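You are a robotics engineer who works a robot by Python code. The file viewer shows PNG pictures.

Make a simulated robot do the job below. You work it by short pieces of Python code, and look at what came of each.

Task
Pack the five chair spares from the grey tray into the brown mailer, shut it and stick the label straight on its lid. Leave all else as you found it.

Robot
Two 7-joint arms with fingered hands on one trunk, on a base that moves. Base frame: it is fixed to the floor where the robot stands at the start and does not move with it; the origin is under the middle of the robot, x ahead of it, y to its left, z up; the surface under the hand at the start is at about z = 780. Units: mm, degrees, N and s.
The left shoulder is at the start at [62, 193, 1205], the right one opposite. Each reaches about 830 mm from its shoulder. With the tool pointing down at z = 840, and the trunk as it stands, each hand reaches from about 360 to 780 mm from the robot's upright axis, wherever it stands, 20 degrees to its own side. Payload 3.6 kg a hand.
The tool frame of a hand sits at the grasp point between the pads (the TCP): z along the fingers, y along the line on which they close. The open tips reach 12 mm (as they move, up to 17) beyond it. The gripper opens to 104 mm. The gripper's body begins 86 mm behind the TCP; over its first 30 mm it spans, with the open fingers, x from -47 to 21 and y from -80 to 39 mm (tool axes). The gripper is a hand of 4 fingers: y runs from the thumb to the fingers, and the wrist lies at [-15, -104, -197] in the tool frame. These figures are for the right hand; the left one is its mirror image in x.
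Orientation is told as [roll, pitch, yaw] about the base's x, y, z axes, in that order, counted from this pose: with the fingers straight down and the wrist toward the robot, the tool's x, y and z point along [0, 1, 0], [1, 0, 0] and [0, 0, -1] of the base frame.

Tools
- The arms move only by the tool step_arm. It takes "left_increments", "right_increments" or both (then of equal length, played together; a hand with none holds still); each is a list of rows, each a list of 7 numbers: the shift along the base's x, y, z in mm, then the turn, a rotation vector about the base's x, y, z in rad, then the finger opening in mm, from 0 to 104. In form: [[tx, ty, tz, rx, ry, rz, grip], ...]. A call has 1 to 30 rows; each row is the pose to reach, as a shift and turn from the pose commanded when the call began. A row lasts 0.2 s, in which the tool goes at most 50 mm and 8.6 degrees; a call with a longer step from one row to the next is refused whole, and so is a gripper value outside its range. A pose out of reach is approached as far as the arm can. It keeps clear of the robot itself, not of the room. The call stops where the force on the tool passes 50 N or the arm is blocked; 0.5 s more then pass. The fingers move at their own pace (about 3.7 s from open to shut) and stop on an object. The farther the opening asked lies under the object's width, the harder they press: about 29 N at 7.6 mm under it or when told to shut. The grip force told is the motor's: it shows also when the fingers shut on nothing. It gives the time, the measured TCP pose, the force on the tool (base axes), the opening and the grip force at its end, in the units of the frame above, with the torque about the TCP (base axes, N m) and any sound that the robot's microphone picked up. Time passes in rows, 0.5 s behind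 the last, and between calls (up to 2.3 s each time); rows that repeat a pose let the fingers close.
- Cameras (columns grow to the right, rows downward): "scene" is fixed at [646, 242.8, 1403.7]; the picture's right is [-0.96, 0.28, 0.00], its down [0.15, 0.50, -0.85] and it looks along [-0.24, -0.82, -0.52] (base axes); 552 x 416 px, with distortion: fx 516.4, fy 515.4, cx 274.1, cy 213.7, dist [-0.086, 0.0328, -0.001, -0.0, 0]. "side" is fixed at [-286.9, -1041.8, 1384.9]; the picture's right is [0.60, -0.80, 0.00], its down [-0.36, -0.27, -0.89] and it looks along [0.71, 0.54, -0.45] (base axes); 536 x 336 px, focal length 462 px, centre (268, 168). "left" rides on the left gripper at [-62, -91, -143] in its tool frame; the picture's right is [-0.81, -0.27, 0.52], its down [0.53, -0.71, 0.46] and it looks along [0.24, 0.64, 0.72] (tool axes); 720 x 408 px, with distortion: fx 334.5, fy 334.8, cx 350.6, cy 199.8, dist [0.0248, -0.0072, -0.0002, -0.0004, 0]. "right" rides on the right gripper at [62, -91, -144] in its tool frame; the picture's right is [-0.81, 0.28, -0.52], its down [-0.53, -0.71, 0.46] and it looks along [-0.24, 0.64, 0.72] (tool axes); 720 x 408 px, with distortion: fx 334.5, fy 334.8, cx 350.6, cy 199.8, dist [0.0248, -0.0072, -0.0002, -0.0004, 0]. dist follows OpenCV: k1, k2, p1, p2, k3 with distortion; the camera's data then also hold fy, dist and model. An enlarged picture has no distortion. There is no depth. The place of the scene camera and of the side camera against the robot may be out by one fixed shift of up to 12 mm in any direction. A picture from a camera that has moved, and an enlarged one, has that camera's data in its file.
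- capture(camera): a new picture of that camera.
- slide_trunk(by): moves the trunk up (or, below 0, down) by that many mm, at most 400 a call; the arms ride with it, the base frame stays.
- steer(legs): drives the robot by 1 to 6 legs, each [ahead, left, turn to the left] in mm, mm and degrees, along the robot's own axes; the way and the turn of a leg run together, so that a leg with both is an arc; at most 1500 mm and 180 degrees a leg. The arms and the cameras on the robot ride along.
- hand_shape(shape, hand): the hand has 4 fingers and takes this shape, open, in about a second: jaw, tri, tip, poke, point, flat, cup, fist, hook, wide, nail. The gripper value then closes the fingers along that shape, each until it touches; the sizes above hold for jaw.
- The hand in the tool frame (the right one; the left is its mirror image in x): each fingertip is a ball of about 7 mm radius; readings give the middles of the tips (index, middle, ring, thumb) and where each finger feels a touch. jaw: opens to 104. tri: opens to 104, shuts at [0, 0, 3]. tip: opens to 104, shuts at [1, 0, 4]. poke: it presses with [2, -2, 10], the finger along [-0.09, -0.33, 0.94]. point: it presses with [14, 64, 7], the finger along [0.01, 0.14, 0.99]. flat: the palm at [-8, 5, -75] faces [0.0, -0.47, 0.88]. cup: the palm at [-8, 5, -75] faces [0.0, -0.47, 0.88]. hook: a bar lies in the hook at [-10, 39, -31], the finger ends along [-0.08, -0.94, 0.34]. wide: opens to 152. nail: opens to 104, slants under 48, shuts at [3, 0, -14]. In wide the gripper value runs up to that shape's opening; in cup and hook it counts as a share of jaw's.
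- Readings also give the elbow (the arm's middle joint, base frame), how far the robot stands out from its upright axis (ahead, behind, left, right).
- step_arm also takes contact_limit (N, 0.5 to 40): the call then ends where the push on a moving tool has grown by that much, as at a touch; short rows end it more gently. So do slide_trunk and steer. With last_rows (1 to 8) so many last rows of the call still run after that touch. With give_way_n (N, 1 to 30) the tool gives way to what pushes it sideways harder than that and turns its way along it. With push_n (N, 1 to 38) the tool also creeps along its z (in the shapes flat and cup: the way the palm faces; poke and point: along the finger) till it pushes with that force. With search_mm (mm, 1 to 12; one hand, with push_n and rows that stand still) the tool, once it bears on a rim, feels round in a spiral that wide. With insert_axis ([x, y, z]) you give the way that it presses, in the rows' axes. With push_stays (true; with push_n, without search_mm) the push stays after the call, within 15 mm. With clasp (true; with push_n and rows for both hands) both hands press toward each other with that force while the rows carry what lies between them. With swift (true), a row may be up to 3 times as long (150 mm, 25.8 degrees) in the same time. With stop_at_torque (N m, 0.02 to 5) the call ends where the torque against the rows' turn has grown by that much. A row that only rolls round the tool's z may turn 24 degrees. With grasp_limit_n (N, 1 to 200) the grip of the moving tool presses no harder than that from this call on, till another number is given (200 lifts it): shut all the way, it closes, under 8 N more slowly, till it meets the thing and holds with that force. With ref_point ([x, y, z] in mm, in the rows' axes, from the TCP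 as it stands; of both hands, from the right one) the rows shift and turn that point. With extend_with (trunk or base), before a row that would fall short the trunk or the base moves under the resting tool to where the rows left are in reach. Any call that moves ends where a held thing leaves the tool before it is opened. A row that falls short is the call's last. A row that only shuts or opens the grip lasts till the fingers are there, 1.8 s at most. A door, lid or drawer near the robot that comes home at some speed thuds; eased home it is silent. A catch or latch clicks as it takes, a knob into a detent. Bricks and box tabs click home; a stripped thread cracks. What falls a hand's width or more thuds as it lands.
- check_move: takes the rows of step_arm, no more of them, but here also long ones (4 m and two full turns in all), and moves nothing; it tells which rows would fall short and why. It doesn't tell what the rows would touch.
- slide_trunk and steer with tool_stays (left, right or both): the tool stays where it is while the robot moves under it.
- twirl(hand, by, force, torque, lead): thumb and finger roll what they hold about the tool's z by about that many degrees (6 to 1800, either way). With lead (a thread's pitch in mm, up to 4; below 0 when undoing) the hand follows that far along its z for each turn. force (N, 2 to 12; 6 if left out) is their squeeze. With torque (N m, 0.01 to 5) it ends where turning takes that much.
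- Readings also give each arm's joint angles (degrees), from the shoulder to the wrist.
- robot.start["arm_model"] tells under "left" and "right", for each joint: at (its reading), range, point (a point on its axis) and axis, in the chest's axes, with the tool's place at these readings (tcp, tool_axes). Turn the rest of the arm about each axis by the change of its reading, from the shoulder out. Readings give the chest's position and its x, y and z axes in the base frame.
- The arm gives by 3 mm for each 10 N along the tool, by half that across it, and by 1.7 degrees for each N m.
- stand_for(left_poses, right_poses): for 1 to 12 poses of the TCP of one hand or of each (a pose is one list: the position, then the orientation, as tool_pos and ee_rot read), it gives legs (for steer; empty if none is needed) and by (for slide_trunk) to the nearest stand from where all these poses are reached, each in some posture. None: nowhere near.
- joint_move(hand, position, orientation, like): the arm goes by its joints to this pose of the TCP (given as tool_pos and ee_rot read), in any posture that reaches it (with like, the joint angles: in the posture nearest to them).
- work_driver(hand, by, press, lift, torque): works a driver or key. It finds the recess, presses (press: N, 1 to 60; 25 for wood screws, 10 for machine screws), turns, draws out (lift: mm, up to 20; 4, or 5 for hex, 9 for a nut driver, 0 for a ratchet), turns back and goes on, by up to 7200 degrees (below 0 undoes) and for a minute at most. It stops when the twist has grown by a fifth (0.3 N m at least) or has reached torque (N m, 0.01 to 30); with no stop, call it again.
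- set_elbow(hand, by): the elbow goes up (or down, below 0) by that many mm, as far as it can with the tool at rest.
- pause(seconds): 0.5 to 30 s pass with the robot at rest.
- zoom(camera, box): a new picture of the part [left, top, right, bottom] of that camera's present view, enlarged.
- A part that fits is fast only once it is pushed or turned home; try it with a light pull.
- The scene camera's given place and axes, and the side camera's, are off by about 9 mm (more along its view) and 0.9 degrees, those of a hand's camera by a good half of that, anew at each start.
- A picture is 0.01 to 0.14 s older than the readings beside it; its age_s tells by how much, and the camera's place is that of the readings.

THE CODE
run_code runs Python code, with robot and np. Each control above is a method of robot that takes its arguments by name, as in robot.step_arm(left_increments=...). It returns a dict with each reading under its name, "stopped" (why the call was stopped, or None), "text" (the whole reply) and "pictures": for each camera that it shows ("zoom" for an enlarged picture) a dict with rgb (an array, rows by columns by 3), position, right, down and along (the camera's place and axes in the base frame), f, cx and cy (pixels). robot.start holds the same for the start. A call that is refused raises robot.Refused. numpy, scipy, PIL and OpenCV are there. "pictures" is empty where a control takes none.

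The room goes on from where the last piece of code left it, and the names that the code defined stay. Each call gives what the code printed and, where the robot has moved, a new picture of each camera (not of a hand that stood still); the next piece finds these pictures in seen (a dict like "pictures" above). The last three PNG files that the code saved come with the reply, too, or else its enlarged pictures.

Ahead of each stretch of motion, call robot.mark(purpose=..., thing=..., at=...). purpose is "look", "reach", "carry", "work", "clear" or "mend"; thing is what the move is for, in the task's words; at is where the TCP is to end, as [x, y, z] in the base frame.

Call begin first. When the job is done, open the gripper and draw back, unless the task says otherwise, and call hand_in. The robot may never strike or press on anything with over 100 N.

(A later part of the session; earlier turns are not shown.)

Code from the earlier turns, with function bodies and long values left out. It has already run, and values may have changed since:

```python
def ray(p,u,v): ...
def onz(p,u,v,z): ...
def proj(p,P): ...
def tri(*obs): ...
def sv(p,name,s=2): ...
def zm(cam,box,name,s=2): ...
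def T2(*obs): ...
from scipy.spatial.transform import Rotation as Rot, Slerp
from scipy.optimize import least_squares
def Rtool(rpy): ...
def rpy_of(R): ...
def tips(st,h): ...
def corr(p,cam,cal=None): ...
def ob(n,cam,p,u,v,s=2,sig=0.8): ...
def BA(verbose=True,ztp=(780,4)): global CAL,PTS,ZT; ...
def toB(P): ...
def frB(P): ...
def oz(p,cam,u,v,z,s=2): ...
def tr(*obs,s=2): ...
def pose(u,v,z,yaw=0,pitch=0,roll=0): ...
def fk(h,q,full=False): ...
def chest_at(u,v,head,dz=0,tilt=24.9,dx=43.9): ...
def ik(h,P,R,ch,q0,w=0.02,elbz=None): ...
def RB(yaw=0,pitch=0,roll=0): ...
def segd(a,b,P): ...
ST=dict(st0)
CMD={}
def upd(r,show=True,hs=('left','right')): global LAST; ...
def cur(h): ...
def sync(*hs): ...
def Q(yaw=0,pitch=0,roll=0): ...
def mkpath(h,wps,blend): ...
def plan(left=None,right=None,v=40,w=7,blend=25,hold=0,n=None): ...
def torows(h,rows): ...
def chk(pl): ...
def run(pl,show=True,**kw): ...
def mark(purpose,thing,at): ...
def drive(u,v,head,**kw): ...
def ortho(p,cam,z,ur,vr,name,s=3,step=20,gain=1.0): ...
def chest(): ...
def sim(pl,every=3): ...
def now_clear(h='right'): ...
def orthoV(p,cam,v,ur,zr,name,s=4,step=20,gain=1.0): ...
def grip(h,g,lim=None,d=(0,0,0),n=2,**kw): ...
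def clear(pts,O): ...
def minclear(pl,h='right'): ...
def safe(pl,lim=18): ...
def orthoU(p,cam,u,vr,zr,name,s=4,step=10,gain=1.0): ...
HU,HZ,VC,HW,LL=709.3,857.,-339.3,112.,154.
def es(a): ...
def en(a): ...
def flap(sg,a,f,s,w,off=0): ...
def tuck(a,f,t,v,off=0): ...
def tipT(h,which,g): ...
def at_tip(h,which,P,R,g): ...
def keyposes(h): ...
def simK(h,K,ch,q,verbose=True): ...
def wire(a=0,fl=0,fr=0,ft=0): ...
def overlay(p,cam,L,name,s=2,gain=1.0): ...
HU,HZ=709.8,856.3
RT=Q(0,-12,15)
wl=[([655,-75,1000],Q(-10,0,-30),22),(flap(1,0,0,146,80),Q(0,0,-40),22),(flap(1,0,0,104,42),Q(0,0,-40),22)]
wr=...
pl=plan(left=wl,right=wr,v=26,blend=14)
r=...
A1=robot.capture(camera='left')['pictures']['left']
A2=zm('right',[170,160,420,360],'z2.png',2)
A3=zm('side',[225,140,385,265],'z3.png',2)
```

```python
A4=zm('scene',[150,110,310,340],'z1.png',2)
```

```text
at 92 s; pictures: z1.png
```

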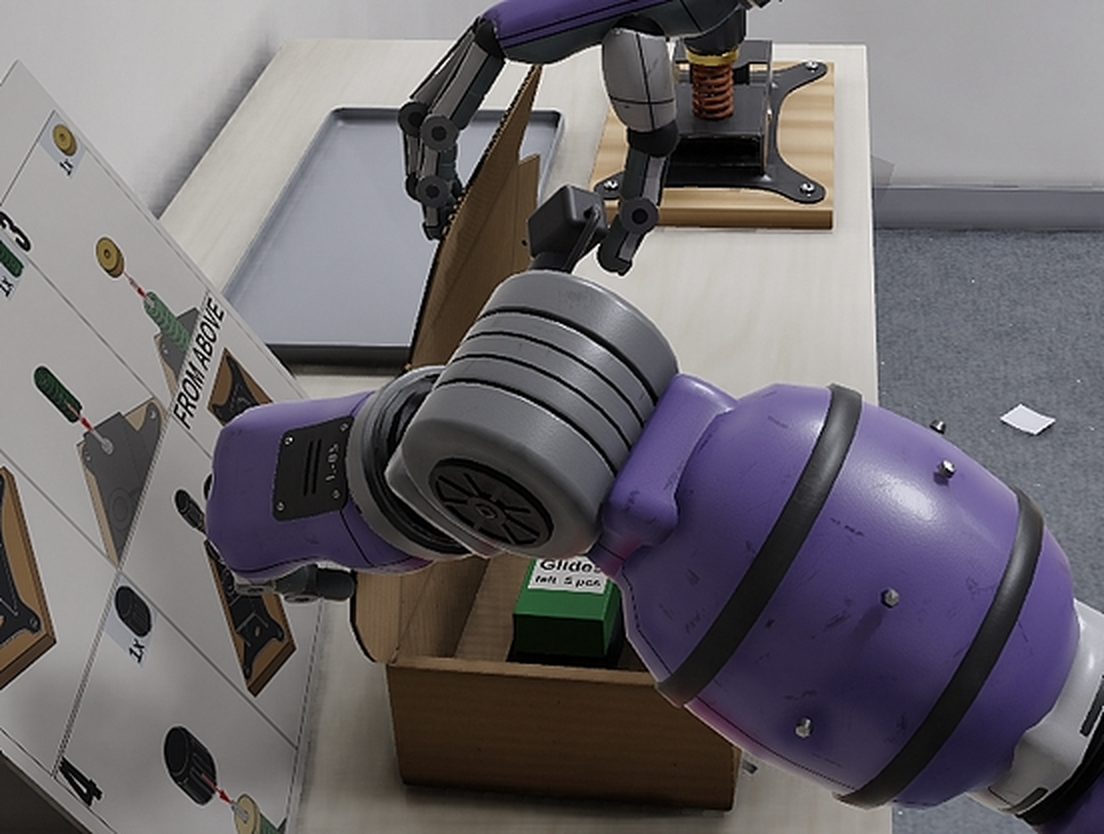

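```python
BX=dict(u=709.8,v=-339.3,yaw=0.,a=0.,fl=0.,fr=0.,ft=0.)
def Rz(d): return Rot.from_euler('z',d,degrees=True).as_matrix()
def W(P,S=None):
    S=S or BX;return (np.array(P,float)-[HU,VC,0])@Rz(S['yaw']).T+[S['u'],S['v'],0]
def Winv(P,S=None):
    S=S or BX;return (np.array(P,float)-[S['u'],S['v'],0])@Rz(S['yaw'])+[HU,VC,0]
def kp(n,S):
    if n[0] in 'FB' and len(n)==3: P=[HU+1.5 if n[0]=='B' else HU-158.3,VC+(124.6 if n[1]=='L' else -124.6),856 if n[2]=='T' else 783]
    else:
        sg=1 if n[-1]=='L' else -1;f=S['fl' if sg>0 else 'fr'];a=S['a']
        P={'lid':flap(sg,a,0,LL,0),'tip':flap(sg,a,f,124.5,64),'knee':flap(sg,a,f,68,64),'root':flap(sg,a,f,148,0),'tks':tuck(a,S['ft'],47,VC+sg*107.5),'tkt':tuck(a,S['ft'],67,VC+sg*87.5),'tk0':tuck(a,S['ft'],0,VC+sg*107.5),'notch':[HU-156.5,VC+sg*11,856]}[n[:-1]]
    return W(P,S)
def fitbox(obs,free=None):
    free=free or list(BX);x0=np.array([BX[k] for k in free])
    def f(x):
        S=dict(BX);S.update(zip(free,x));r=[]
        for p,cam,s,pts in obs:
            q=corr(p,cam)
            for n,(u,v) in pts.items():
                P=frB(kp(n,S));r+=list((proj(q,P)[0]-[(u+.5)/s-.5,(v+.5)/s-.5])*np.linalg.norm(P-q['position'])/q['f'])
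        return np.concatenate([r,(x-x0)*0.003])
    s=least_squares(f,x0,loss='soft_l1',f_scale=1.5);BX.update(zip(free,map(float,s.x)))
    print({k:round(v,1) for k,v in BX.items()});names=[c+':'+n for p,c,_,pts in obs for n in pts]
    print({n:round(float(np.hypot(*s.fun[2*i:2*i+2])),1) for i,n in enumerate(names)})
def wireS(S=None):
    S=S or BX;return [W(l,S) for l in wire(S['a'],S['fl'],S['fr'],S['ft'])]
fitbox([(A1,'left',2,dict(lidL=(931,418),BLT=(738,648),BRT=(1244,560),tks=(1150,262))),
        (A2,'right',2,dict(lidL=(644,273),kneeL=(319,378),BLT=(507,616))),
        (A3,'side',2,dict(FLT=(175,215),FLB=(182,352),FRT=(464,478),FRB=(461,634),BRT=(795,368),BRB=(781,516),tipR=(873,157),kneeR=(874,287),BLT=(468,136))),
        (A4,'scene',2,dict(BLT=(386,666),BLB=(402,783),FLB=(732,809),lidL=(408,367),tipR=(537,155),lidR=(519,157)))])
print(Winv(toB(tips(ST,'right'))),Winv(toB(tips(ST,'left'))))
overlay(A2,'right',wireS(),'z1.png')
```

```text
Traceback (most recent call last):
  File "code48", line 28, in <module>
    fitbox([(A1,'left',2,dict(lidL=(931,418),BLT=(738,648),BRT=(1244,560),tks=(1150,262))),
    ~~~~~~^^^^^^^^^^^^^^^^^^^^^^^^^^^^^^^^^^^^^^^^^^^^^^^^^^^^^^^^^^^^^^^^^^^^^^^^^^^^^^^^^
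  File "code48", line 23, in fitbox
    s=least_squares(f,x0,loss='soft_l1',f_scale=1.5);BX.update(zip(free,map(float,s.x)))
  File "code48", line 21, in f
    P=frB(kp(n,S));r+=list((proj(q,P)[0]-[(u+.5)/s-.5,(v+.5)/s-.5])*np.linalg.norm(P-q['position'])/q['f'])
          ~~^^^^^
  File "code48", line 12, in kp
    P={'lid':flap(sg,a,0,LL,0),'tip':flap(sg,a,f,124.5,64),'knee':flap(sg,a,f,68,64),'root':flap(sg,a,f,148,0),'tks':tuck(a,S['ft'],47,VC+sg*107.5),'tkt':tuck(a,S['ft'],67,VC+sg*87.5),'tk0':tuck(a,S['ft'],0,VC+sg*107.5),'notch':[HU-156.5,VC+sg*11,856]}[n[:-1]]
      ~~~~~~~~~~~~~~~~~~~~~~~~~~~~~~~~~~~~~~~~~~~~~~~~~~~~~~~~~~~~~~~~~~~~~~~~~~~~~~~~~~~~~~~~~~~~~~~~~~~~~~~~~~~~~~~~~~~~~~~~~~~~~~~~~~~~~~~~~~~~~~~~~~~~~~~~~~~~~~~~~~~~~~~~~~~~~~~~~~~~~~~~~~~~~~~~~~~~~~~~~~~~~~~~~~~~~~~~~~~~~~~~~~~~~~~~~~~~~~~~~~~~~~^^^^^^^^
KeyError: 'tk'
at 92 s; pictures: none, as the robot has not moved
```

```python
fitbox([(A1,'left',2,dict(lidL=(931,418),BLT=(738,648),BRT=(1244,560),tksL=(1150,262))),
        (A2,'right',2,dict(lidL=(644,273),kneeL=(319,378),BLT=(507,616))),
        (A3,'side',2,dict(FLT=(175,215),FLB=(182,352),FRT=(464,478),FRB=(461,634),BRT=(795,368),BRB=(781,516),tipR=(873,157),kneeR=(874,287),BLT=(468,136))),
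        (A4,'scene',2,dict(BLT=(386,666),BLB=(402,783),FLB=(732,809),lidL=(408,367),tipR=(537,155),lidR=(519,157)))])
print(Winv(toB(tips(ST,'right'))),Winv(toB(tips(ST,'left'))))
overlay(A2,'right',wireS(),'z1.png')
```

```text
{'u': 707.6, 'v': -340.5, 'yaw': -3.7, 'a': 7.2, 'fl': -1.0, 'fr': -0.3, 'ft': 6.5}
{'left:lidL': 1.4, 'left:BLT': 1.8, 'left:BRT': 1.6, 'left:tksL': 8.1, 'right:lidL': 0.8, 'right:kneeL': 1.5, 'right:BLT': 1.2, 'side:FLT': 0.6, 'side:FLB': 1.1, 'side:FRT': 0.6, 'side:FRB': 0.1, 'side:BRT': 0.1, 'side:BRB': 0.4, 'side:tipR': 0.3, 'side:kneeR': 1.2, 'side:BLT': 1.0, 'scene:BLT': 1.0, 'scene:BLB': 0.3, 'scene:FLB': 0.5, 'scene:lidL': 0.4, 'scene:tipR': 1.4, 'scene:lidR': 2.8}
[[ 682.86 -271.91 1054.21]
 [ 683.81 -287.47 1050.05]
 [ 685.47 -304.41 1049.55]
 [ 609.54 -283.22 1038.32]] [[ 704.22 -190.01  961.23]
 [ 707.44 -177.12  951.95]
 [ 706.85 -162.37  942.78]
 [ 692.31 -186.39  958.21]]
at 92 s; pictures: z1.png
```

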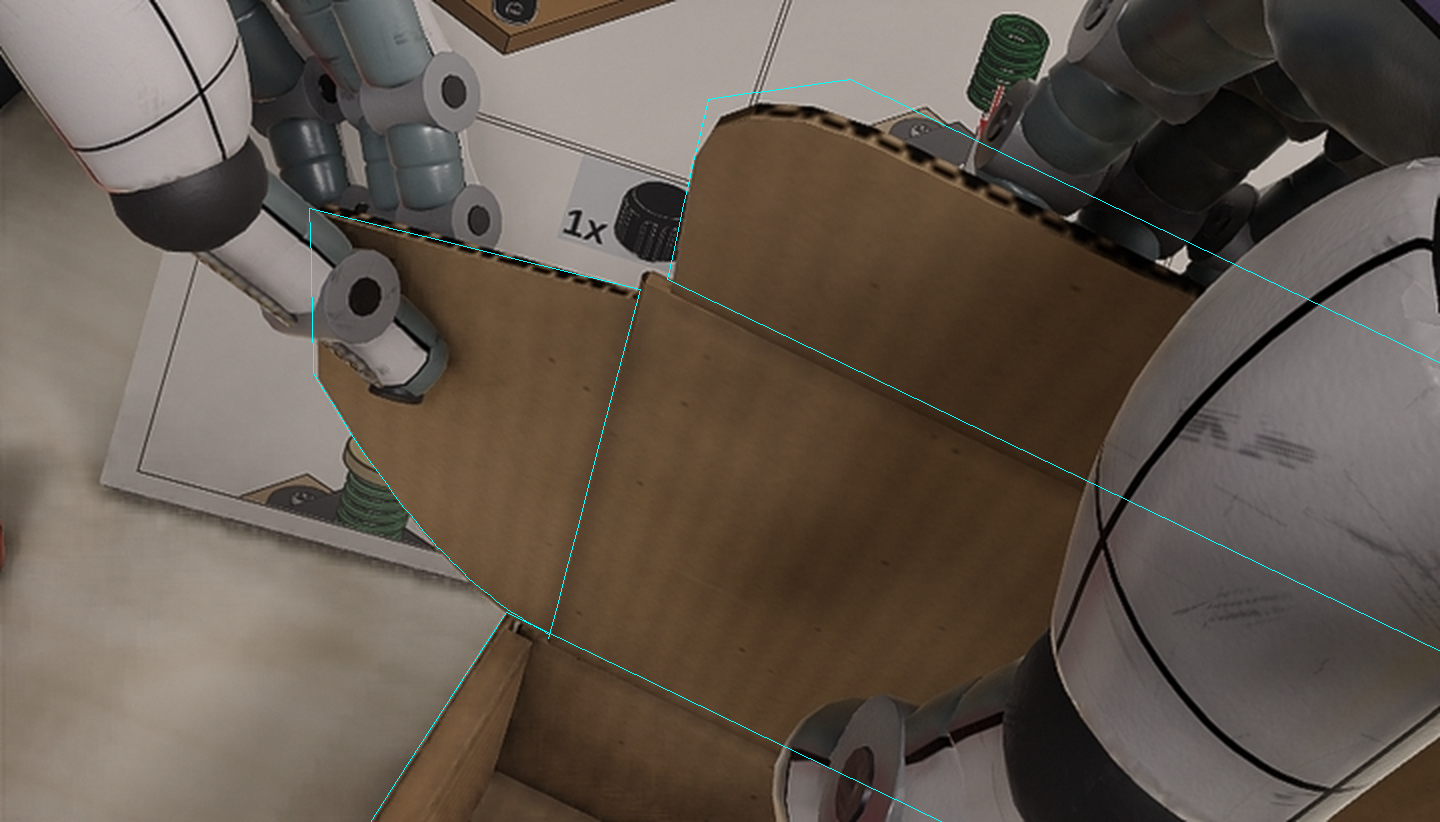

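```python
BX['ft']=12.
def tk(f):
    k=(f-12)/94
    P=W(tuck(7.2-1.0*k,f,41-5*k,-287.5,7.2));return at_tip('right','m',P,Q(-3*min(1,2*k),-12.5-12*k,15-3*k),60)
print(tk(12)[0],cur('right')[0]);sync('right')
fs=[19,28,38,48,58,68,78,87,95,101,105,105,105]
pl={'right':[tk(f) for f in fs]}
if 'every row' in chk(pl)['text']:
    r=run(pl);upd(r,hs=['left'])
    BX['ft']=105.
    A1=robot.capture(camera='left')['pictures']['left'];overlay(A1,'left',wireS(),'z1.png',2,1.5)
    A3=zm('side',[225,140,385,265],'z2.png',2);overlay(A3,'side',wireS(),'z2.png')
    A4=zm('scene',[150,110,310,340],'z3.png',2);overlay(A4,'scene',wireS(),'z3.png')
```

```text
[ 647.41 -277.53 1048.72] [ 647.54 -278.05 1048.8 ]
13 rows: every row is in reach
right fingertips at the last pose, as now bent (base frame): [[529.0, -473.0, 1004.0], [524.0, -489.0, 1001.0], [518.0, -504.0, 1002.0], [464.0, -453.0, 974.0]]
right [ 623.  -273.9  997.9] [ 12.5 -24.7  -3.1] F [ 5.4 -0.1 11. ] w 60.1 g 0.2 elb [ 472. -612. 1109.] q [ 96.  17. -88. 119.  10. -94. 100.]
  > left_mean force: [-6.03, 1.29, 0.05]
  > left_touch: [[-1.6, -5.7, 2.3], [14.5, 5.4, 7.9], [27.5, 12.5, 7.4], [1.1, -8.1, 3.5]]
  > right_mean force: [4.57, -2.15, 12.03]
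  > right_touch: [[7.1, 32.2, 5.4], [-11.5, 31.2, 4.7], -, -]
  > right joints allow a turn about the tool's z of: [30.0, -320.0]
left [ 709.5 -187.1  957. ] [-39.6  -0.3  -0.7] F [-6.7 -1.  -0.2] w 0.0 g 14.8 elb [343. -16. 983.] q [ 55.  29.  -9.  93.  59. -72.  26.]
  > left_mean force: [-6.03, 1.29, 0.05]
  > left_touch: [[-1.6, -5.7, 2.3], [14.5, 5.4, 7.9], [27.5, 12.5, 7.4], [1.1, -8.1, 3.5]]
  > right_mean force: [4.57, -2.15, 12.03]
  > right_touch: [[7.1, 32.2, 5.4], [-11.5, 31.2, 4.7], -, -]
  > right joints allow a turn about the tool's z of: [30.0, -320.0]
at 95 s; pictures: scene, right, left, side, z1.png, z2.png, z3.png
```

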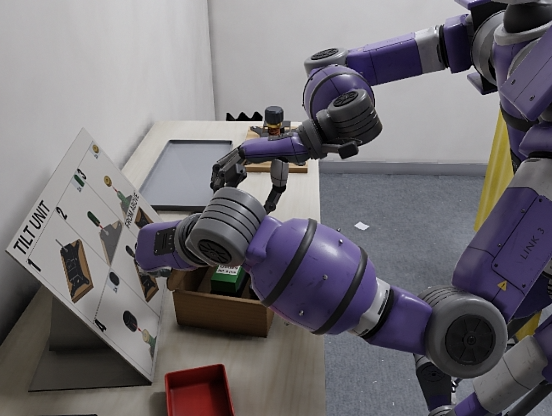

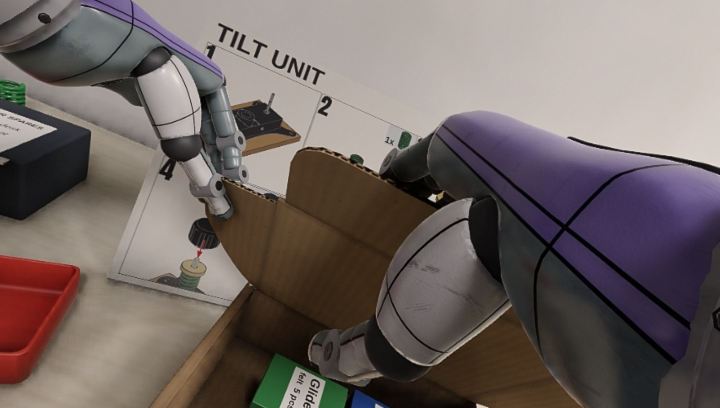

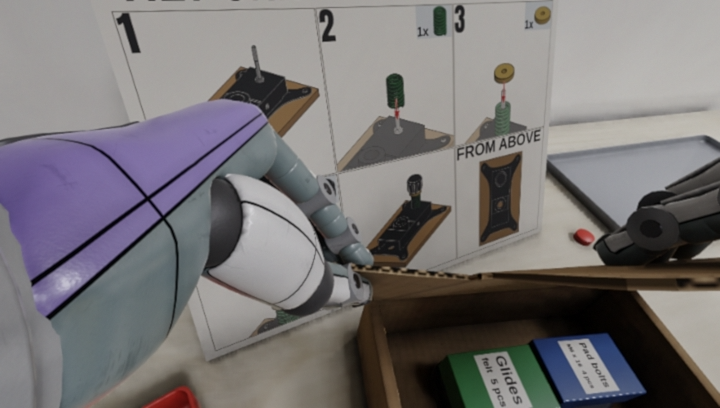

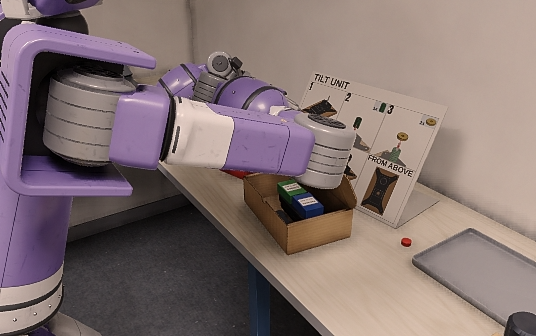

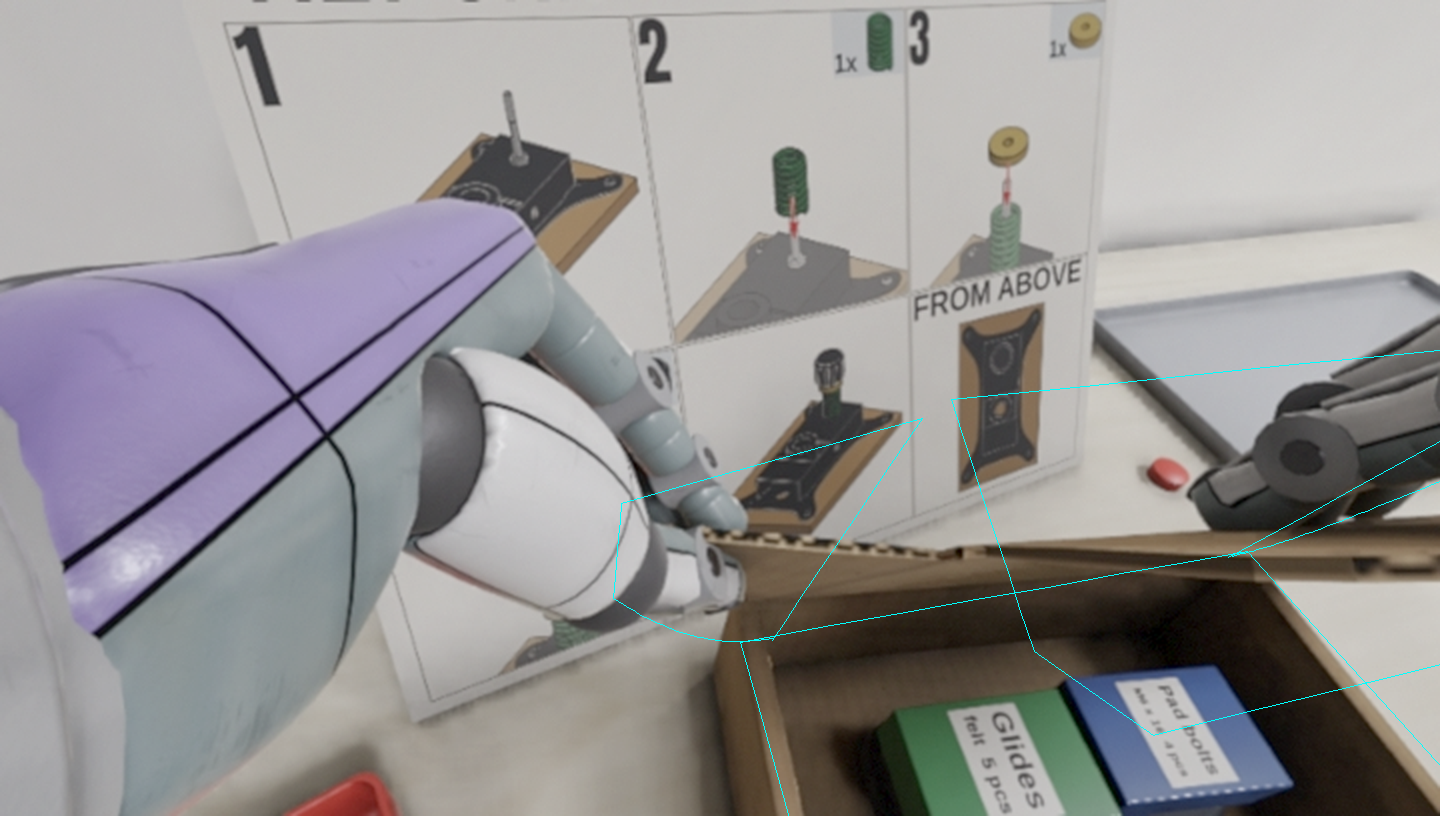

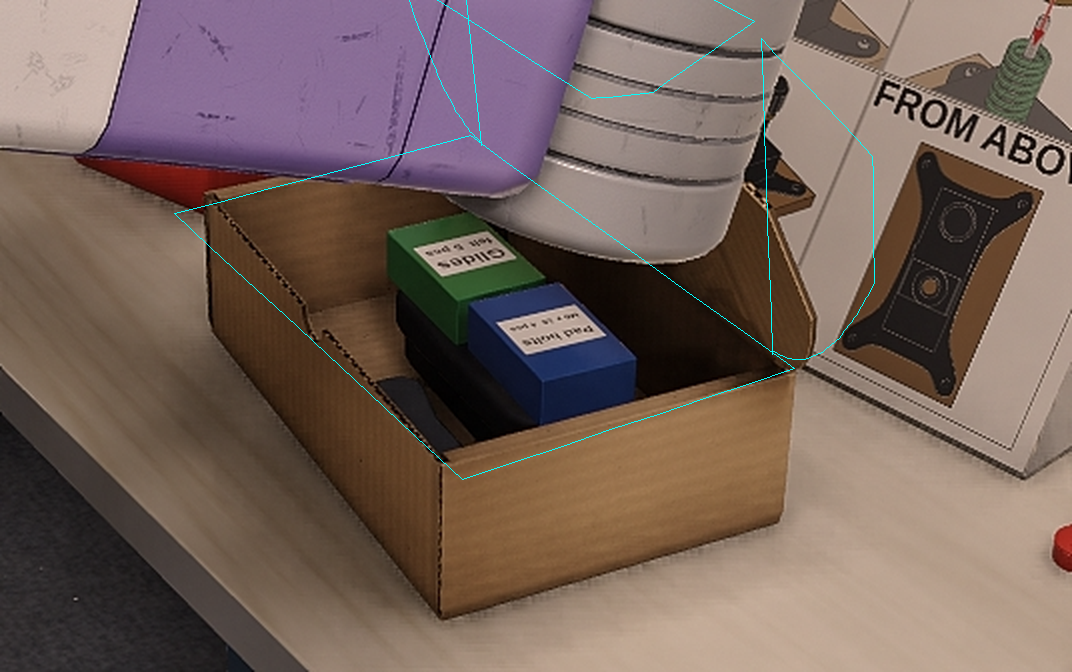

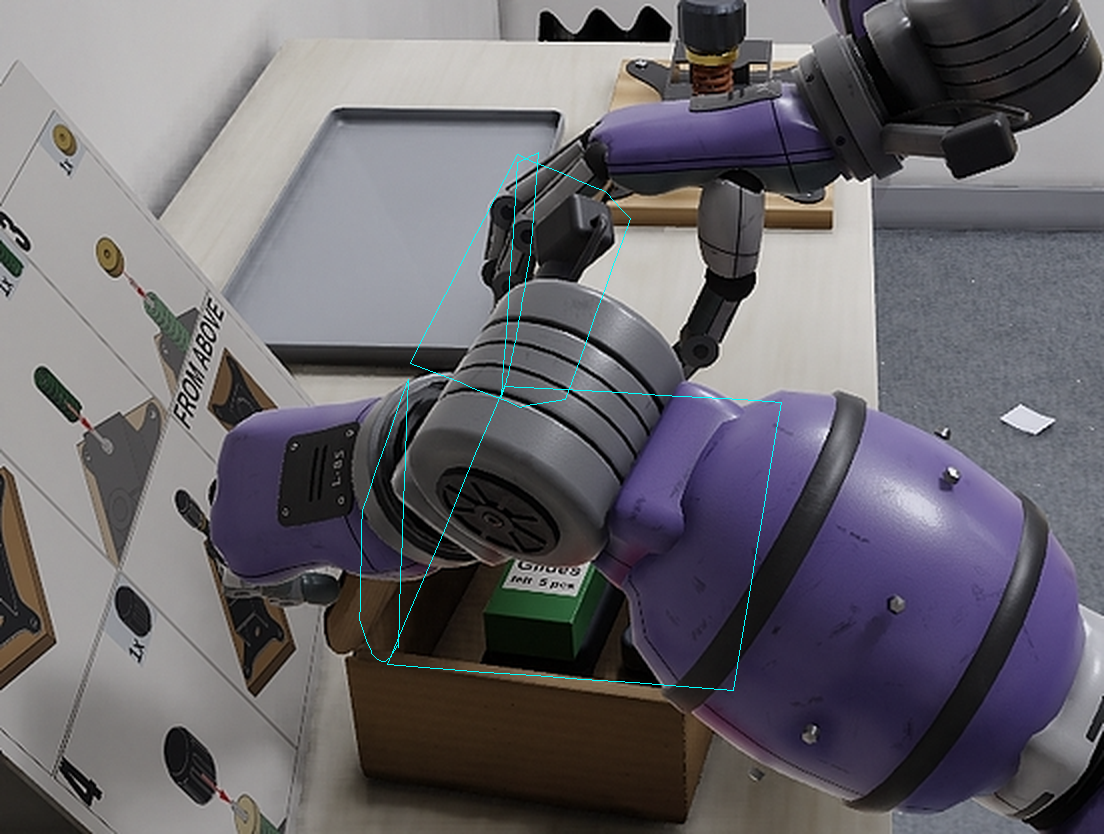

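```python
BX['ft']=10.
fitbox([(A3,'side',2,dict(FLT=(206,194),FLB=(212,331),FRT=(444,463),FRB=(442,619),BRT=(794,374),BRB=(780,521),kneeR=(812,320),tipR=(766,208))),
        (A1,'left',2,dict(lidL=(956,552),tipL=(703,533))),
        (A4,'scene',2,dict(BLT=(346,657),BLB=(363,775),FLB=(684,822)))],free=['u','v','yaw','a','fl','fr'])
print(Winv(toB(tips(ST,'right'))),Winv(toB(tips(ST,'left'))),ST['left_moment'],ST['left_fingertips'])
A2=zm('right',[140,120,460,340],'z1.png',2);overlay(A2,'right',wireS(),'z1.png',2,1.4)
```

```text
{'u': 716.5, 'v': -344.3, 'yaw': -9.0, 'a': 25.5, 'fl': -10.1, 'fr': 0.9, 'ft': 10.0}
{'side:FLT': 0.4, 'side:FLB': 1.5, 'side:FRT': 1.0, 'side:FRB': 0.3, 'side:BRT': 0.5, 'side:BRB': 0.8, 'side:kneeR': 0.7, 'side:tipR': 1.1, 'left:lidL': 1.4, 'left:tipL': 17.5, 'scene:BLT': 0.4, 'scene:BLB': 0.5, 'scene:FLB': 0.4}
[[ 641.41 -273.7  1010.72]
 [ 643.34 -290.   1007.38]
 [ 646.2  -307.87 1009.06]
 [ 573.23 -287.87  979.97]] [[ 677.61 -189.77  957.85]
 [ 685.   -178.32  946.93]
 [ 689.96 -162.13  939.11]
 [ 666.2  -187.52  951.34]] [-0.17, -0.41, -0.19] [[-4.0, -1.2, 2.2], [10.9, 7.7, 4.1], [27.7, 14.9, 0.4], [3.1, -12.2, 4.7]]
at 95 s; pictures: z1.png
```

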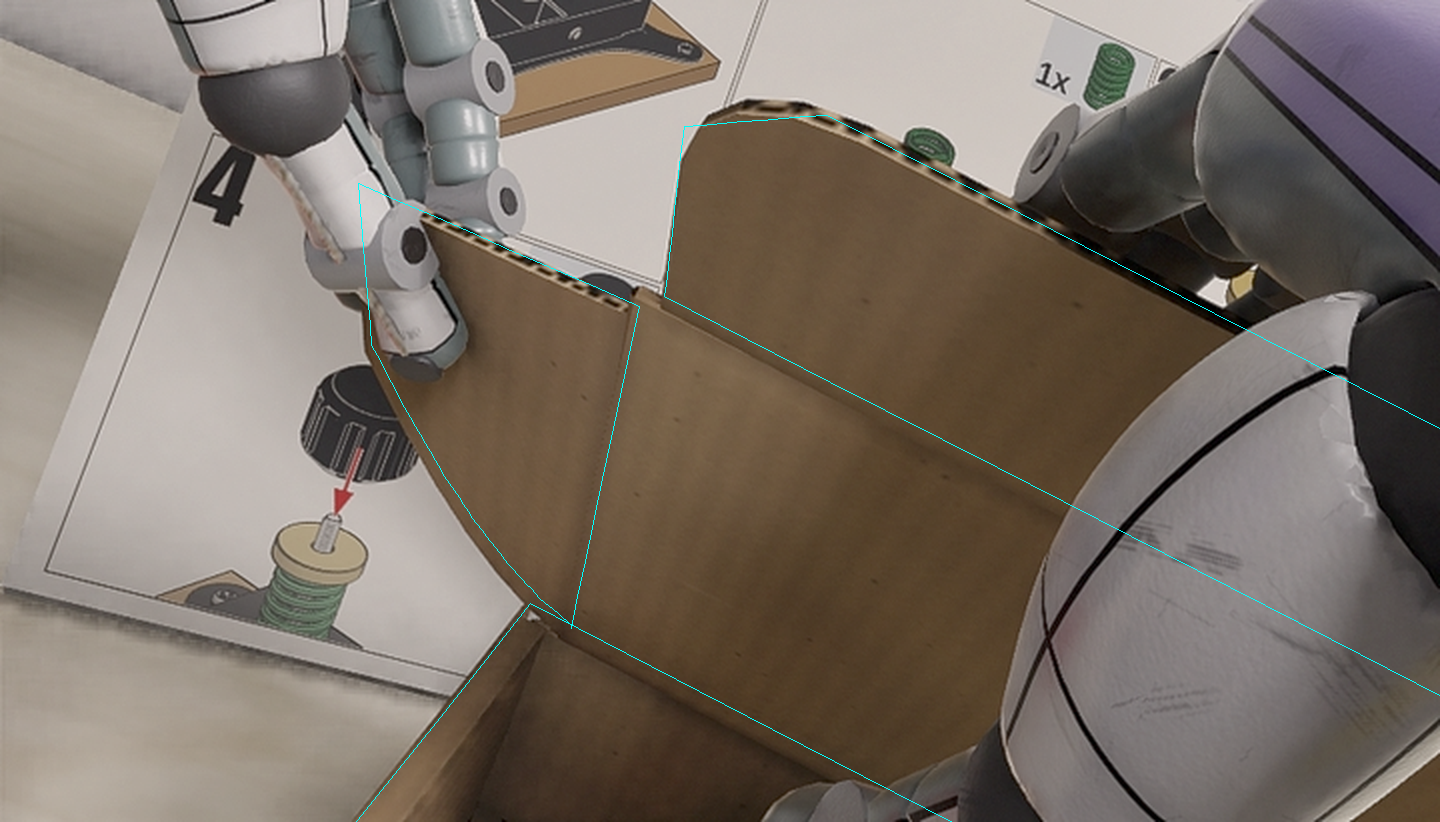

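```python
sync()
Y=BX['yaw']
pL,RL=CMD['left'];pR,RR=CMD['right']
RR2=Q(Y,-12,5);RL2=Q(Y,0,-45)
rowsL=[];rowsR=[]
slR=Slerp([0,1],Rot.from_matrix([RR,RR2]));slL=Slerp([0,1],Rot.from_matrix([RL,RL2]))
dR=pR-at_tip('right','m',W(tuck(25.5,8,10,-290,7.2)),RR,60)[0];dL=pL-W(flap(1,25.5,-10,104,41));print(dR,dL)
for k in [0,0,.08,.22,.42,.62,.8,.93,1]:
    a=25.5*(1-k)
    P,R,g=at_tip('right','m',W(tuck(a,8*(1-k),10+12*k*k,-290,7.2+6*k*k)),slR(k).as_matrix(),60);rowsR.append((P+dR*(1-k),R,60.))
    rowsL.append((W(flap(1,a+3*k,-10*(1-k),104+6*k,41))+dL*(1-k),slL(k).as_matrix(),34.))
pl={'left':rowsL,'right':rowsR}
if 'every row' in chk(pl)['text']:
    mark('mend','lid of the brown mailer',rowsR[-1][0])
    r=run(pl)
    BX.update(a=0,fl=0,ft=0)
    A1=robot.capture(camera='left')['pictures']['left'];overlay(A1,'left',wireS(),'z1.png',2,1.5)
    A3=zm('side',[225,140,385,265],'z2.png',2);overlay(A3,'side',wireS(),'z2.png')
    A4=zm('scene',[150,110,310,340],'z3.png',2);overlay(A4,'scene',wireS(),'z3.png')
```

```text
[-0.57 -0.36  0.04] [6.9  0.69 3.77]
9 rows: every row is in reach
left fingertips at the last pose, as now bent (base frame): [[629.0, -427.0, 972.0], [641.0, -423.0, 959.0], [654.0, -413.0, 949.0], [621.0, -419.0, 964.0]]
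right fingertips at the last pose, as now bent (base frame): [[603.0, -512.0, 1027.0], [594.0, -527.0, 1026.0], [587.0, -542.0, 1028.0], [535.0, -482.0, 1013.0]]
left [ 737.4 -188.9  969.1] [-45.4   0.4  -8.5] F [-1.4  0.3  0.3] w 33.4 g 0.0 elb [ 381.  -29. 1008.] q [ 64.  26.  -9.  76.  69. -75.  13.]
right [ 702.1 -281.5 1022.3] [  4.7 -10.9  -9.3] F [0.1 0.3 0.7] w 59.3 g 0.1 elb [ 487. -568. 1152.] q [103.   9. -78.  92.  31. -93.  86.]
  > left joints allow a turn about the tool's z of: [50.0, -110.0]
  > right joints allow a turn about the tool's z of: [80.0, -140.0]
at 99 s; pictures: scene, right, left, side, z1.png, z2.png, z3.png
```

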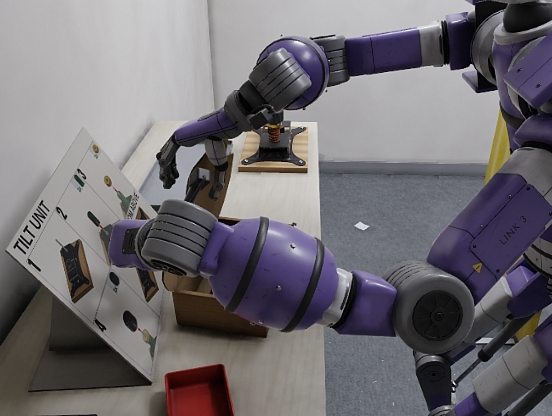

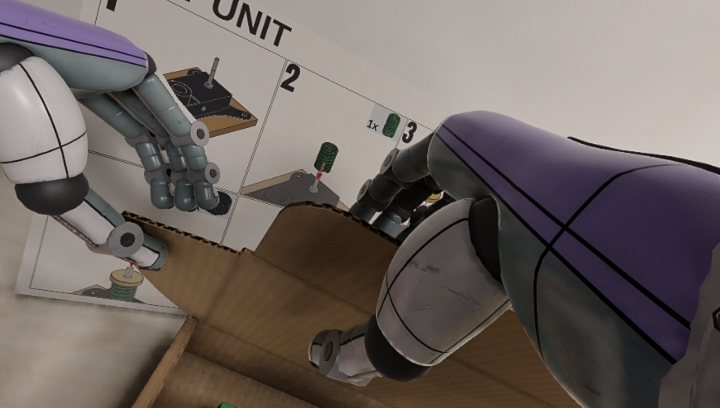

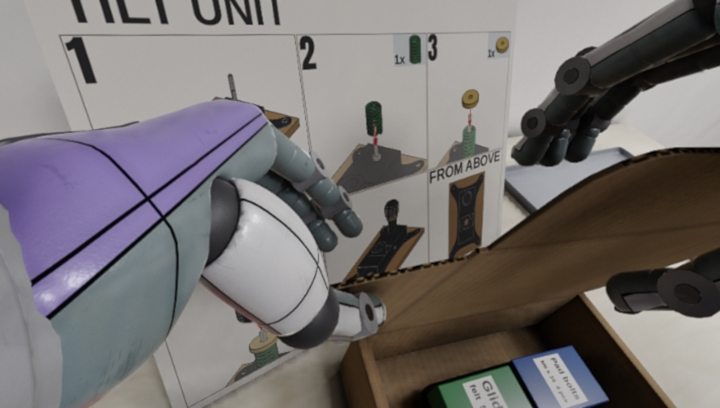

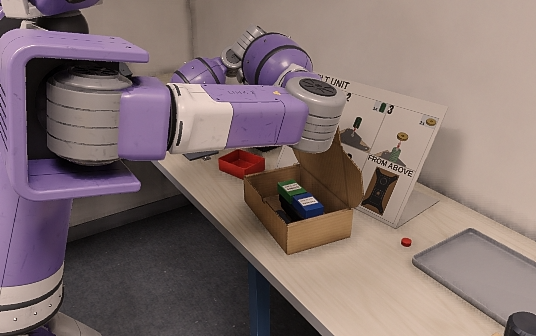

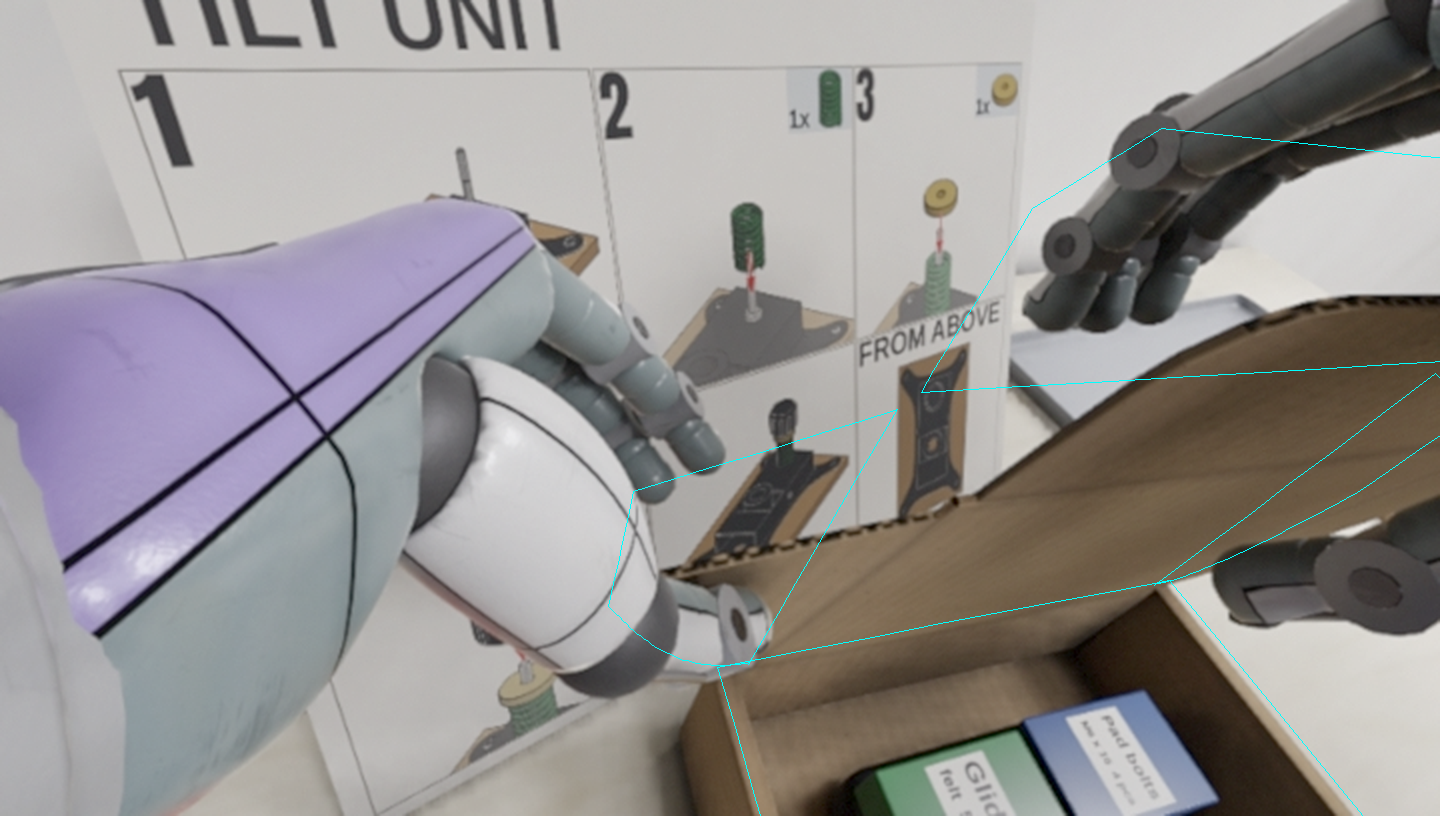

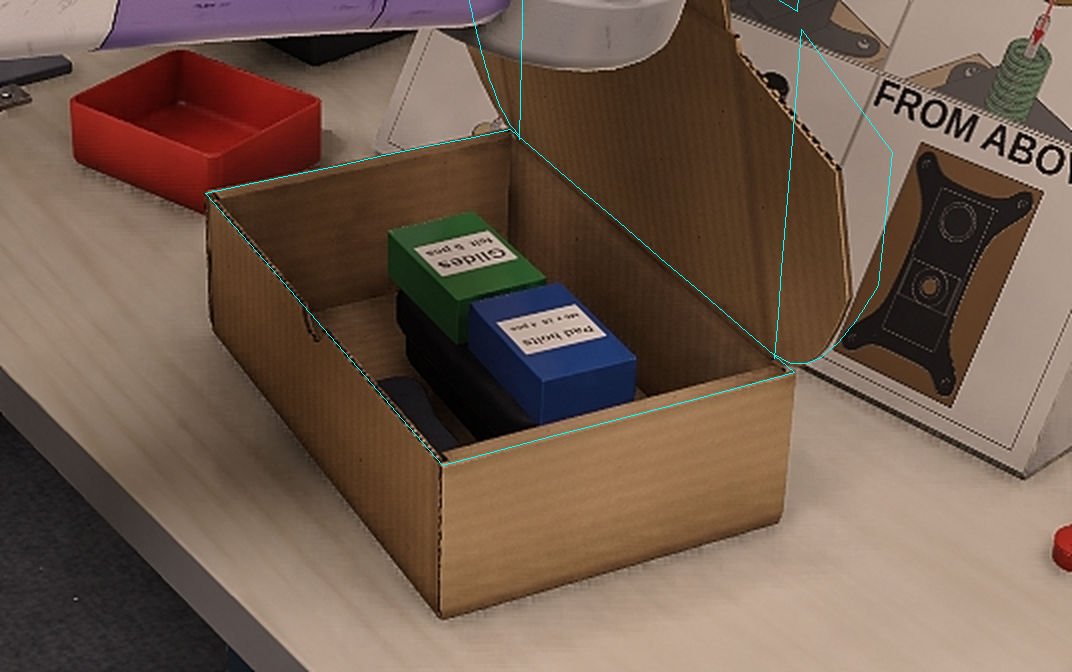

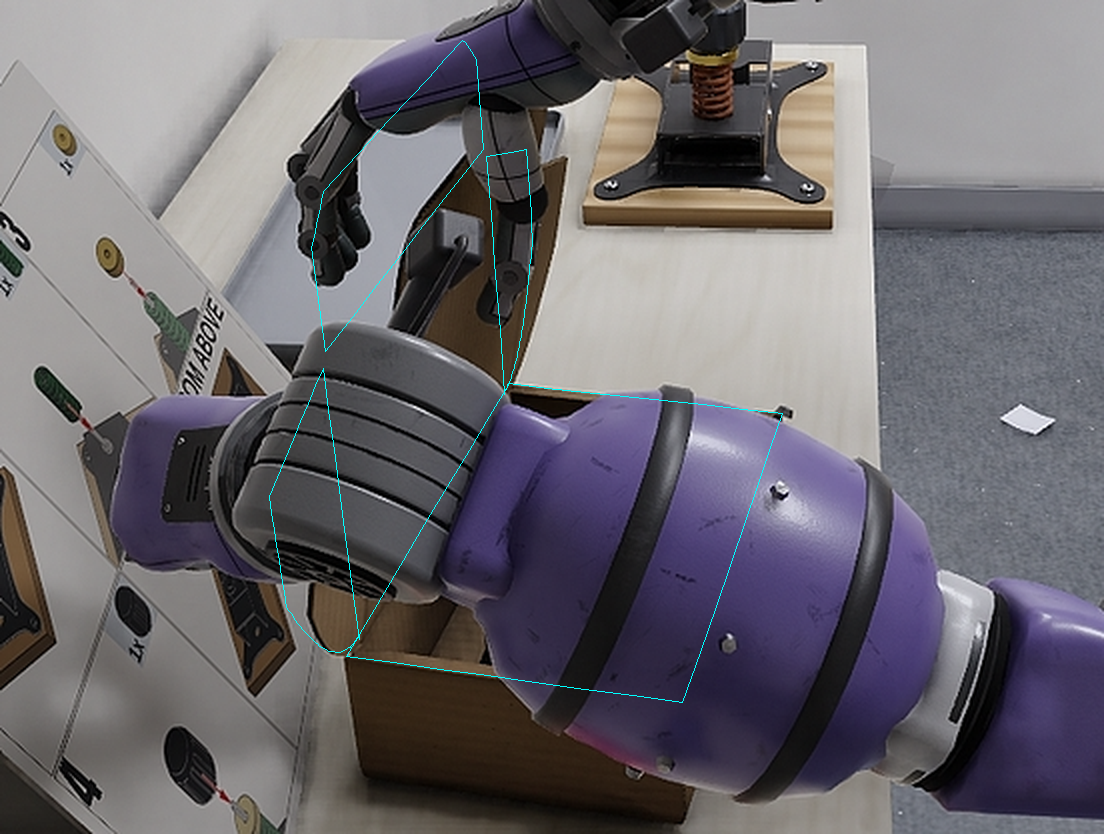

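```python
A2=zm('right',[90,150,410,370],'z1.png',2)
fitbox([(A3,'side',2,dict(FLT=(206,194),FRT=(444,463),FRB=(442,619),BRT=(794,374),kneeR=(851,297),tipR=(839,169),lidR=(737,36))),
        (A1,'left',2,dict(lidL=(953,498))),
        (A4,'scene',2,dict(BLT=(346,657),BLB=(363,775),FLB=(684,822),tipR=(566,158)))],free=['u','v','yaw','a','fr'])
print(Winv(toB(tips(ST,'right'))),Winv(toB(tips(ST,'left'))))
overlay(A2,'right',wireS(),'z1.png',2,1.4);overlay(A1,'left',wireS(),'z2.png',2,1.5)
```

```text
{'u': 716.9, 'v': -343.8, 'yaw': -9.0, 'a': 10.9, 'fl': 0, 'fr': 0.7, 'ft': 0}
{'side:FLT': 0.5, 'side:FRT': 0.7, 'side:FRB': 0.3, 'side:BRT': 0.8, 'side:kneeR': 0.9, 'side:tipR': 0.2, 'side:lidR': 0.7, 'left:lidL': 2.3, 'scene:BLT': 0.1, 'scene:BLB': 0.4, 'scene:FLB': 0.6, 'scene:tipR': 0.7}
[[ 723.22 -273.92 1026.  ]
 [ 722.57 -290.44 1024.2 ]
 [ 723.38 -308.19 1027.99]
 [ 648.83 -280.17 1012.86]] [[ 729.43 -190.05  970.75]
 [ 731.93 -177.89  957.57]
 [ 729.14 -163.54  949.57]
 [ 681.36 -184.78  967.3 ]]
at 99 s; pictures: z1.png, z2.png
```

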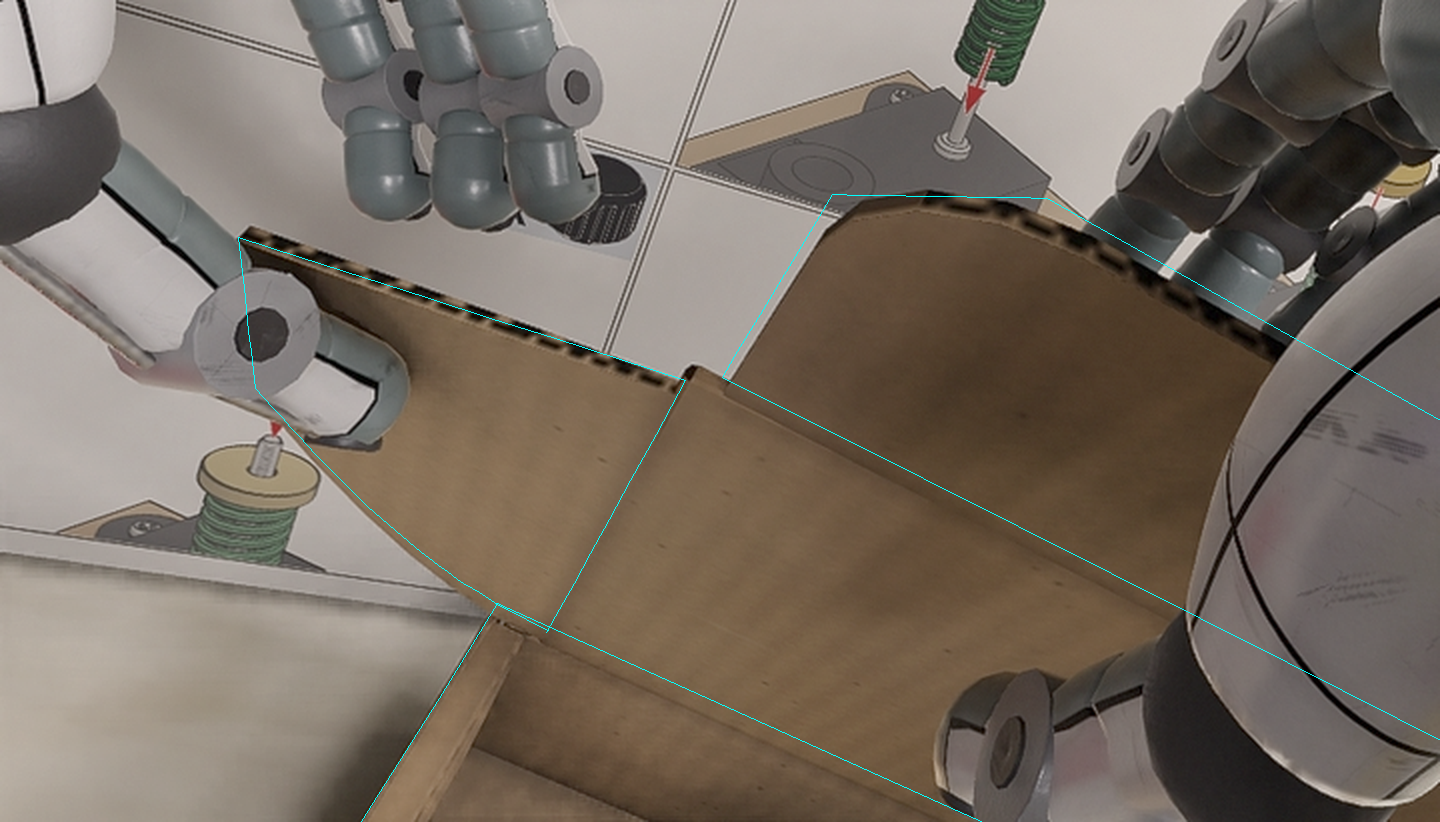

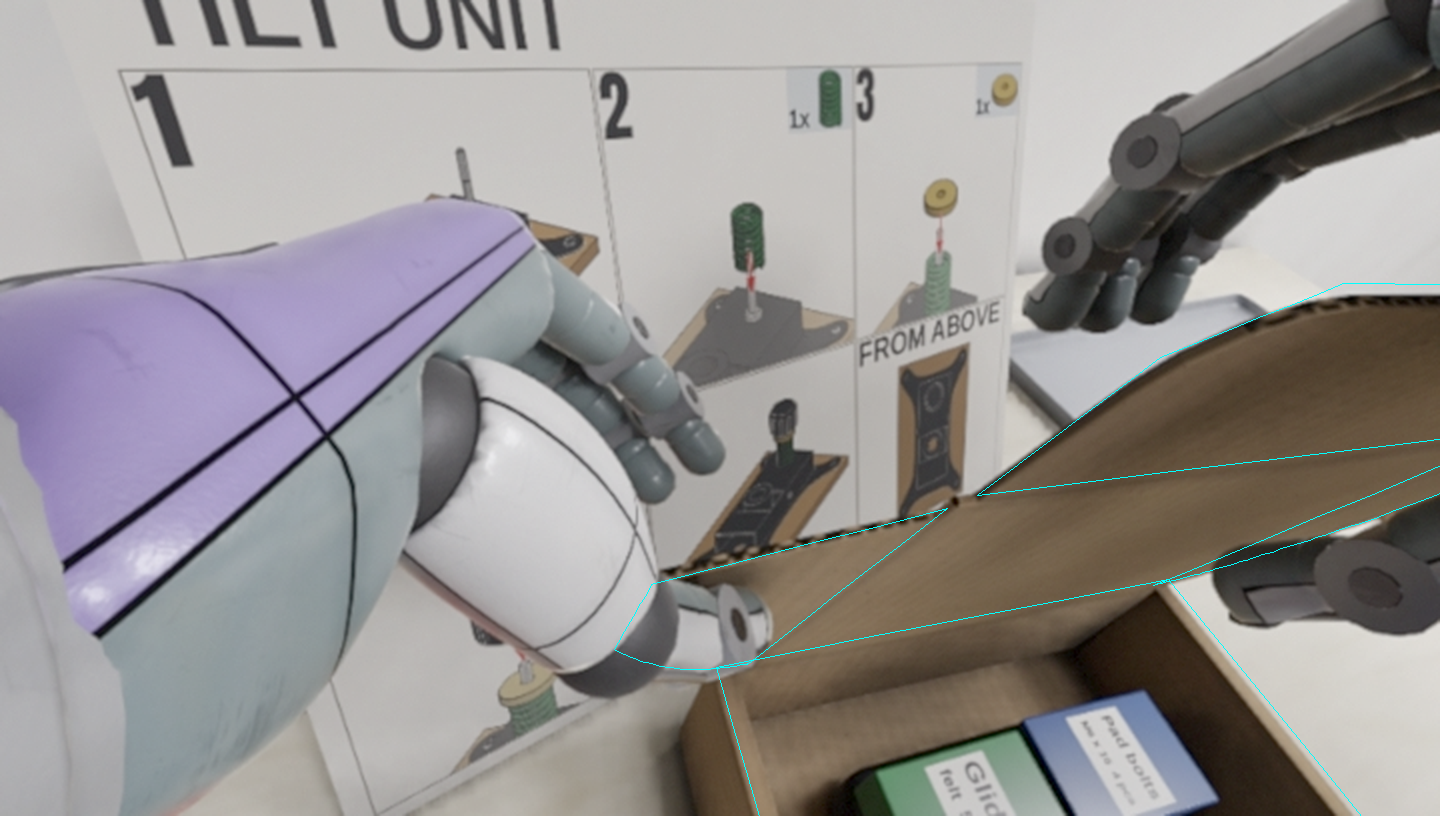

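```python
sync()
A=11.5;Y=BX['yaw']
def Ry(d): return Rot.from_euler('y',d,degrees=True).as_matrix()
def Rlid(a,yaw,roll): return Rz(BX['yaw'])@Ry(-a)@Q(yaw,0,roll)
RLa=Rlid(A,0,-60)
def RP(k): return Q(Y+9,-14-14*k,-4-6*k)
wl=[(W(flap(1,A,0,122,18,3)),Rlid(A*.7,0,-53),24),(W(flap(1,A,0,133,-7)),RLa,14)]
wr=[at_tip('right','i',W(tuck(A,0,44,-258,24)),Q(Y+4,-13,0),60),at_tip('right','i',W(tuck(A,0,53,-243,11)),RP(0),60)]
pl=plan(left=wl,right=wr,v=14,w=5,blend=10)
if 'every row' in chk(pl)['text']:
    mark('mend','corner of the mailer lid',wl[-1][0])
    r=run(pl)
    print(Winv(toB(tips(ST,'right'))),Winv(toB(tips(ST,'left'))))
    A1=robot.capture(camera='left')['pictures']['left'];overlay(A1,'left',wireS(),'z1.png',2,1.5)
    A2=robot.capture(camera='right')['pictures']['right'];overlay(A2,'right',wireS(),'z2.png',2,1.5)
```

```text
6 rows: every row is in reach
left fingertips at the last pose, as now bent (base frame): [[605.0, -475.0, 995.0], [613.0, -469.0, 980.0], [619.0, -459.0, 968.0], [565.0, -449.0, 980.0]]
right fingertips at the last pose, as now bent (base frame): [[579.0, -464.0, 1062.0], [573.0, -480.0, 1063.0], [567.0, -496.0, 1069.0], [508.0, -446.0, 1045.0]]
left [ 707.8 -236.4  986.8] [-60.2 -11.4  -8.8] F [-0.2  0.5 -0.2] w 10.3 g 3.9 elb [342. -57. 959.] q [ 53.  20.  -1.  85.  80. -67.   7.]
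right [ 664.5 -250.1 1055.9] [ -4.1 -14.1  -0. ] F [ 0.5 -0.5  0.7] w 59.3 g 0.0 elb [ 493. -537. 1181.] q [ 109.    4.  -81.   96.   33. -100.   81.]
  > left_touch: [[-5.9, 4.8, 3.3], -, [26.5, 3.9, 0.0], [-1.2, 1.0, 1.2]]
  > left joints allow a turn about the tool's z of: [70.0, -140.0]
  > right joints allow a turn about the tool's z of: [70.0, -150.0]
[[ 679.79 -243.45 1060.8 ]
 [ 681.28 -259.99 1061.44]
 [ 683.95 -276.78 1067.87]
 [ 607.92 -261.16 1044.5 ]] [[ 692.79 -240.28  992.51]
 [ 697.11 -231.75  978.02]
 [ 698.77 -221.45  965.57]
 [ 678.26 -235.84  986.09]]
at 100 s; pictures: scene, right, left, side, z1.png, z2.png
```

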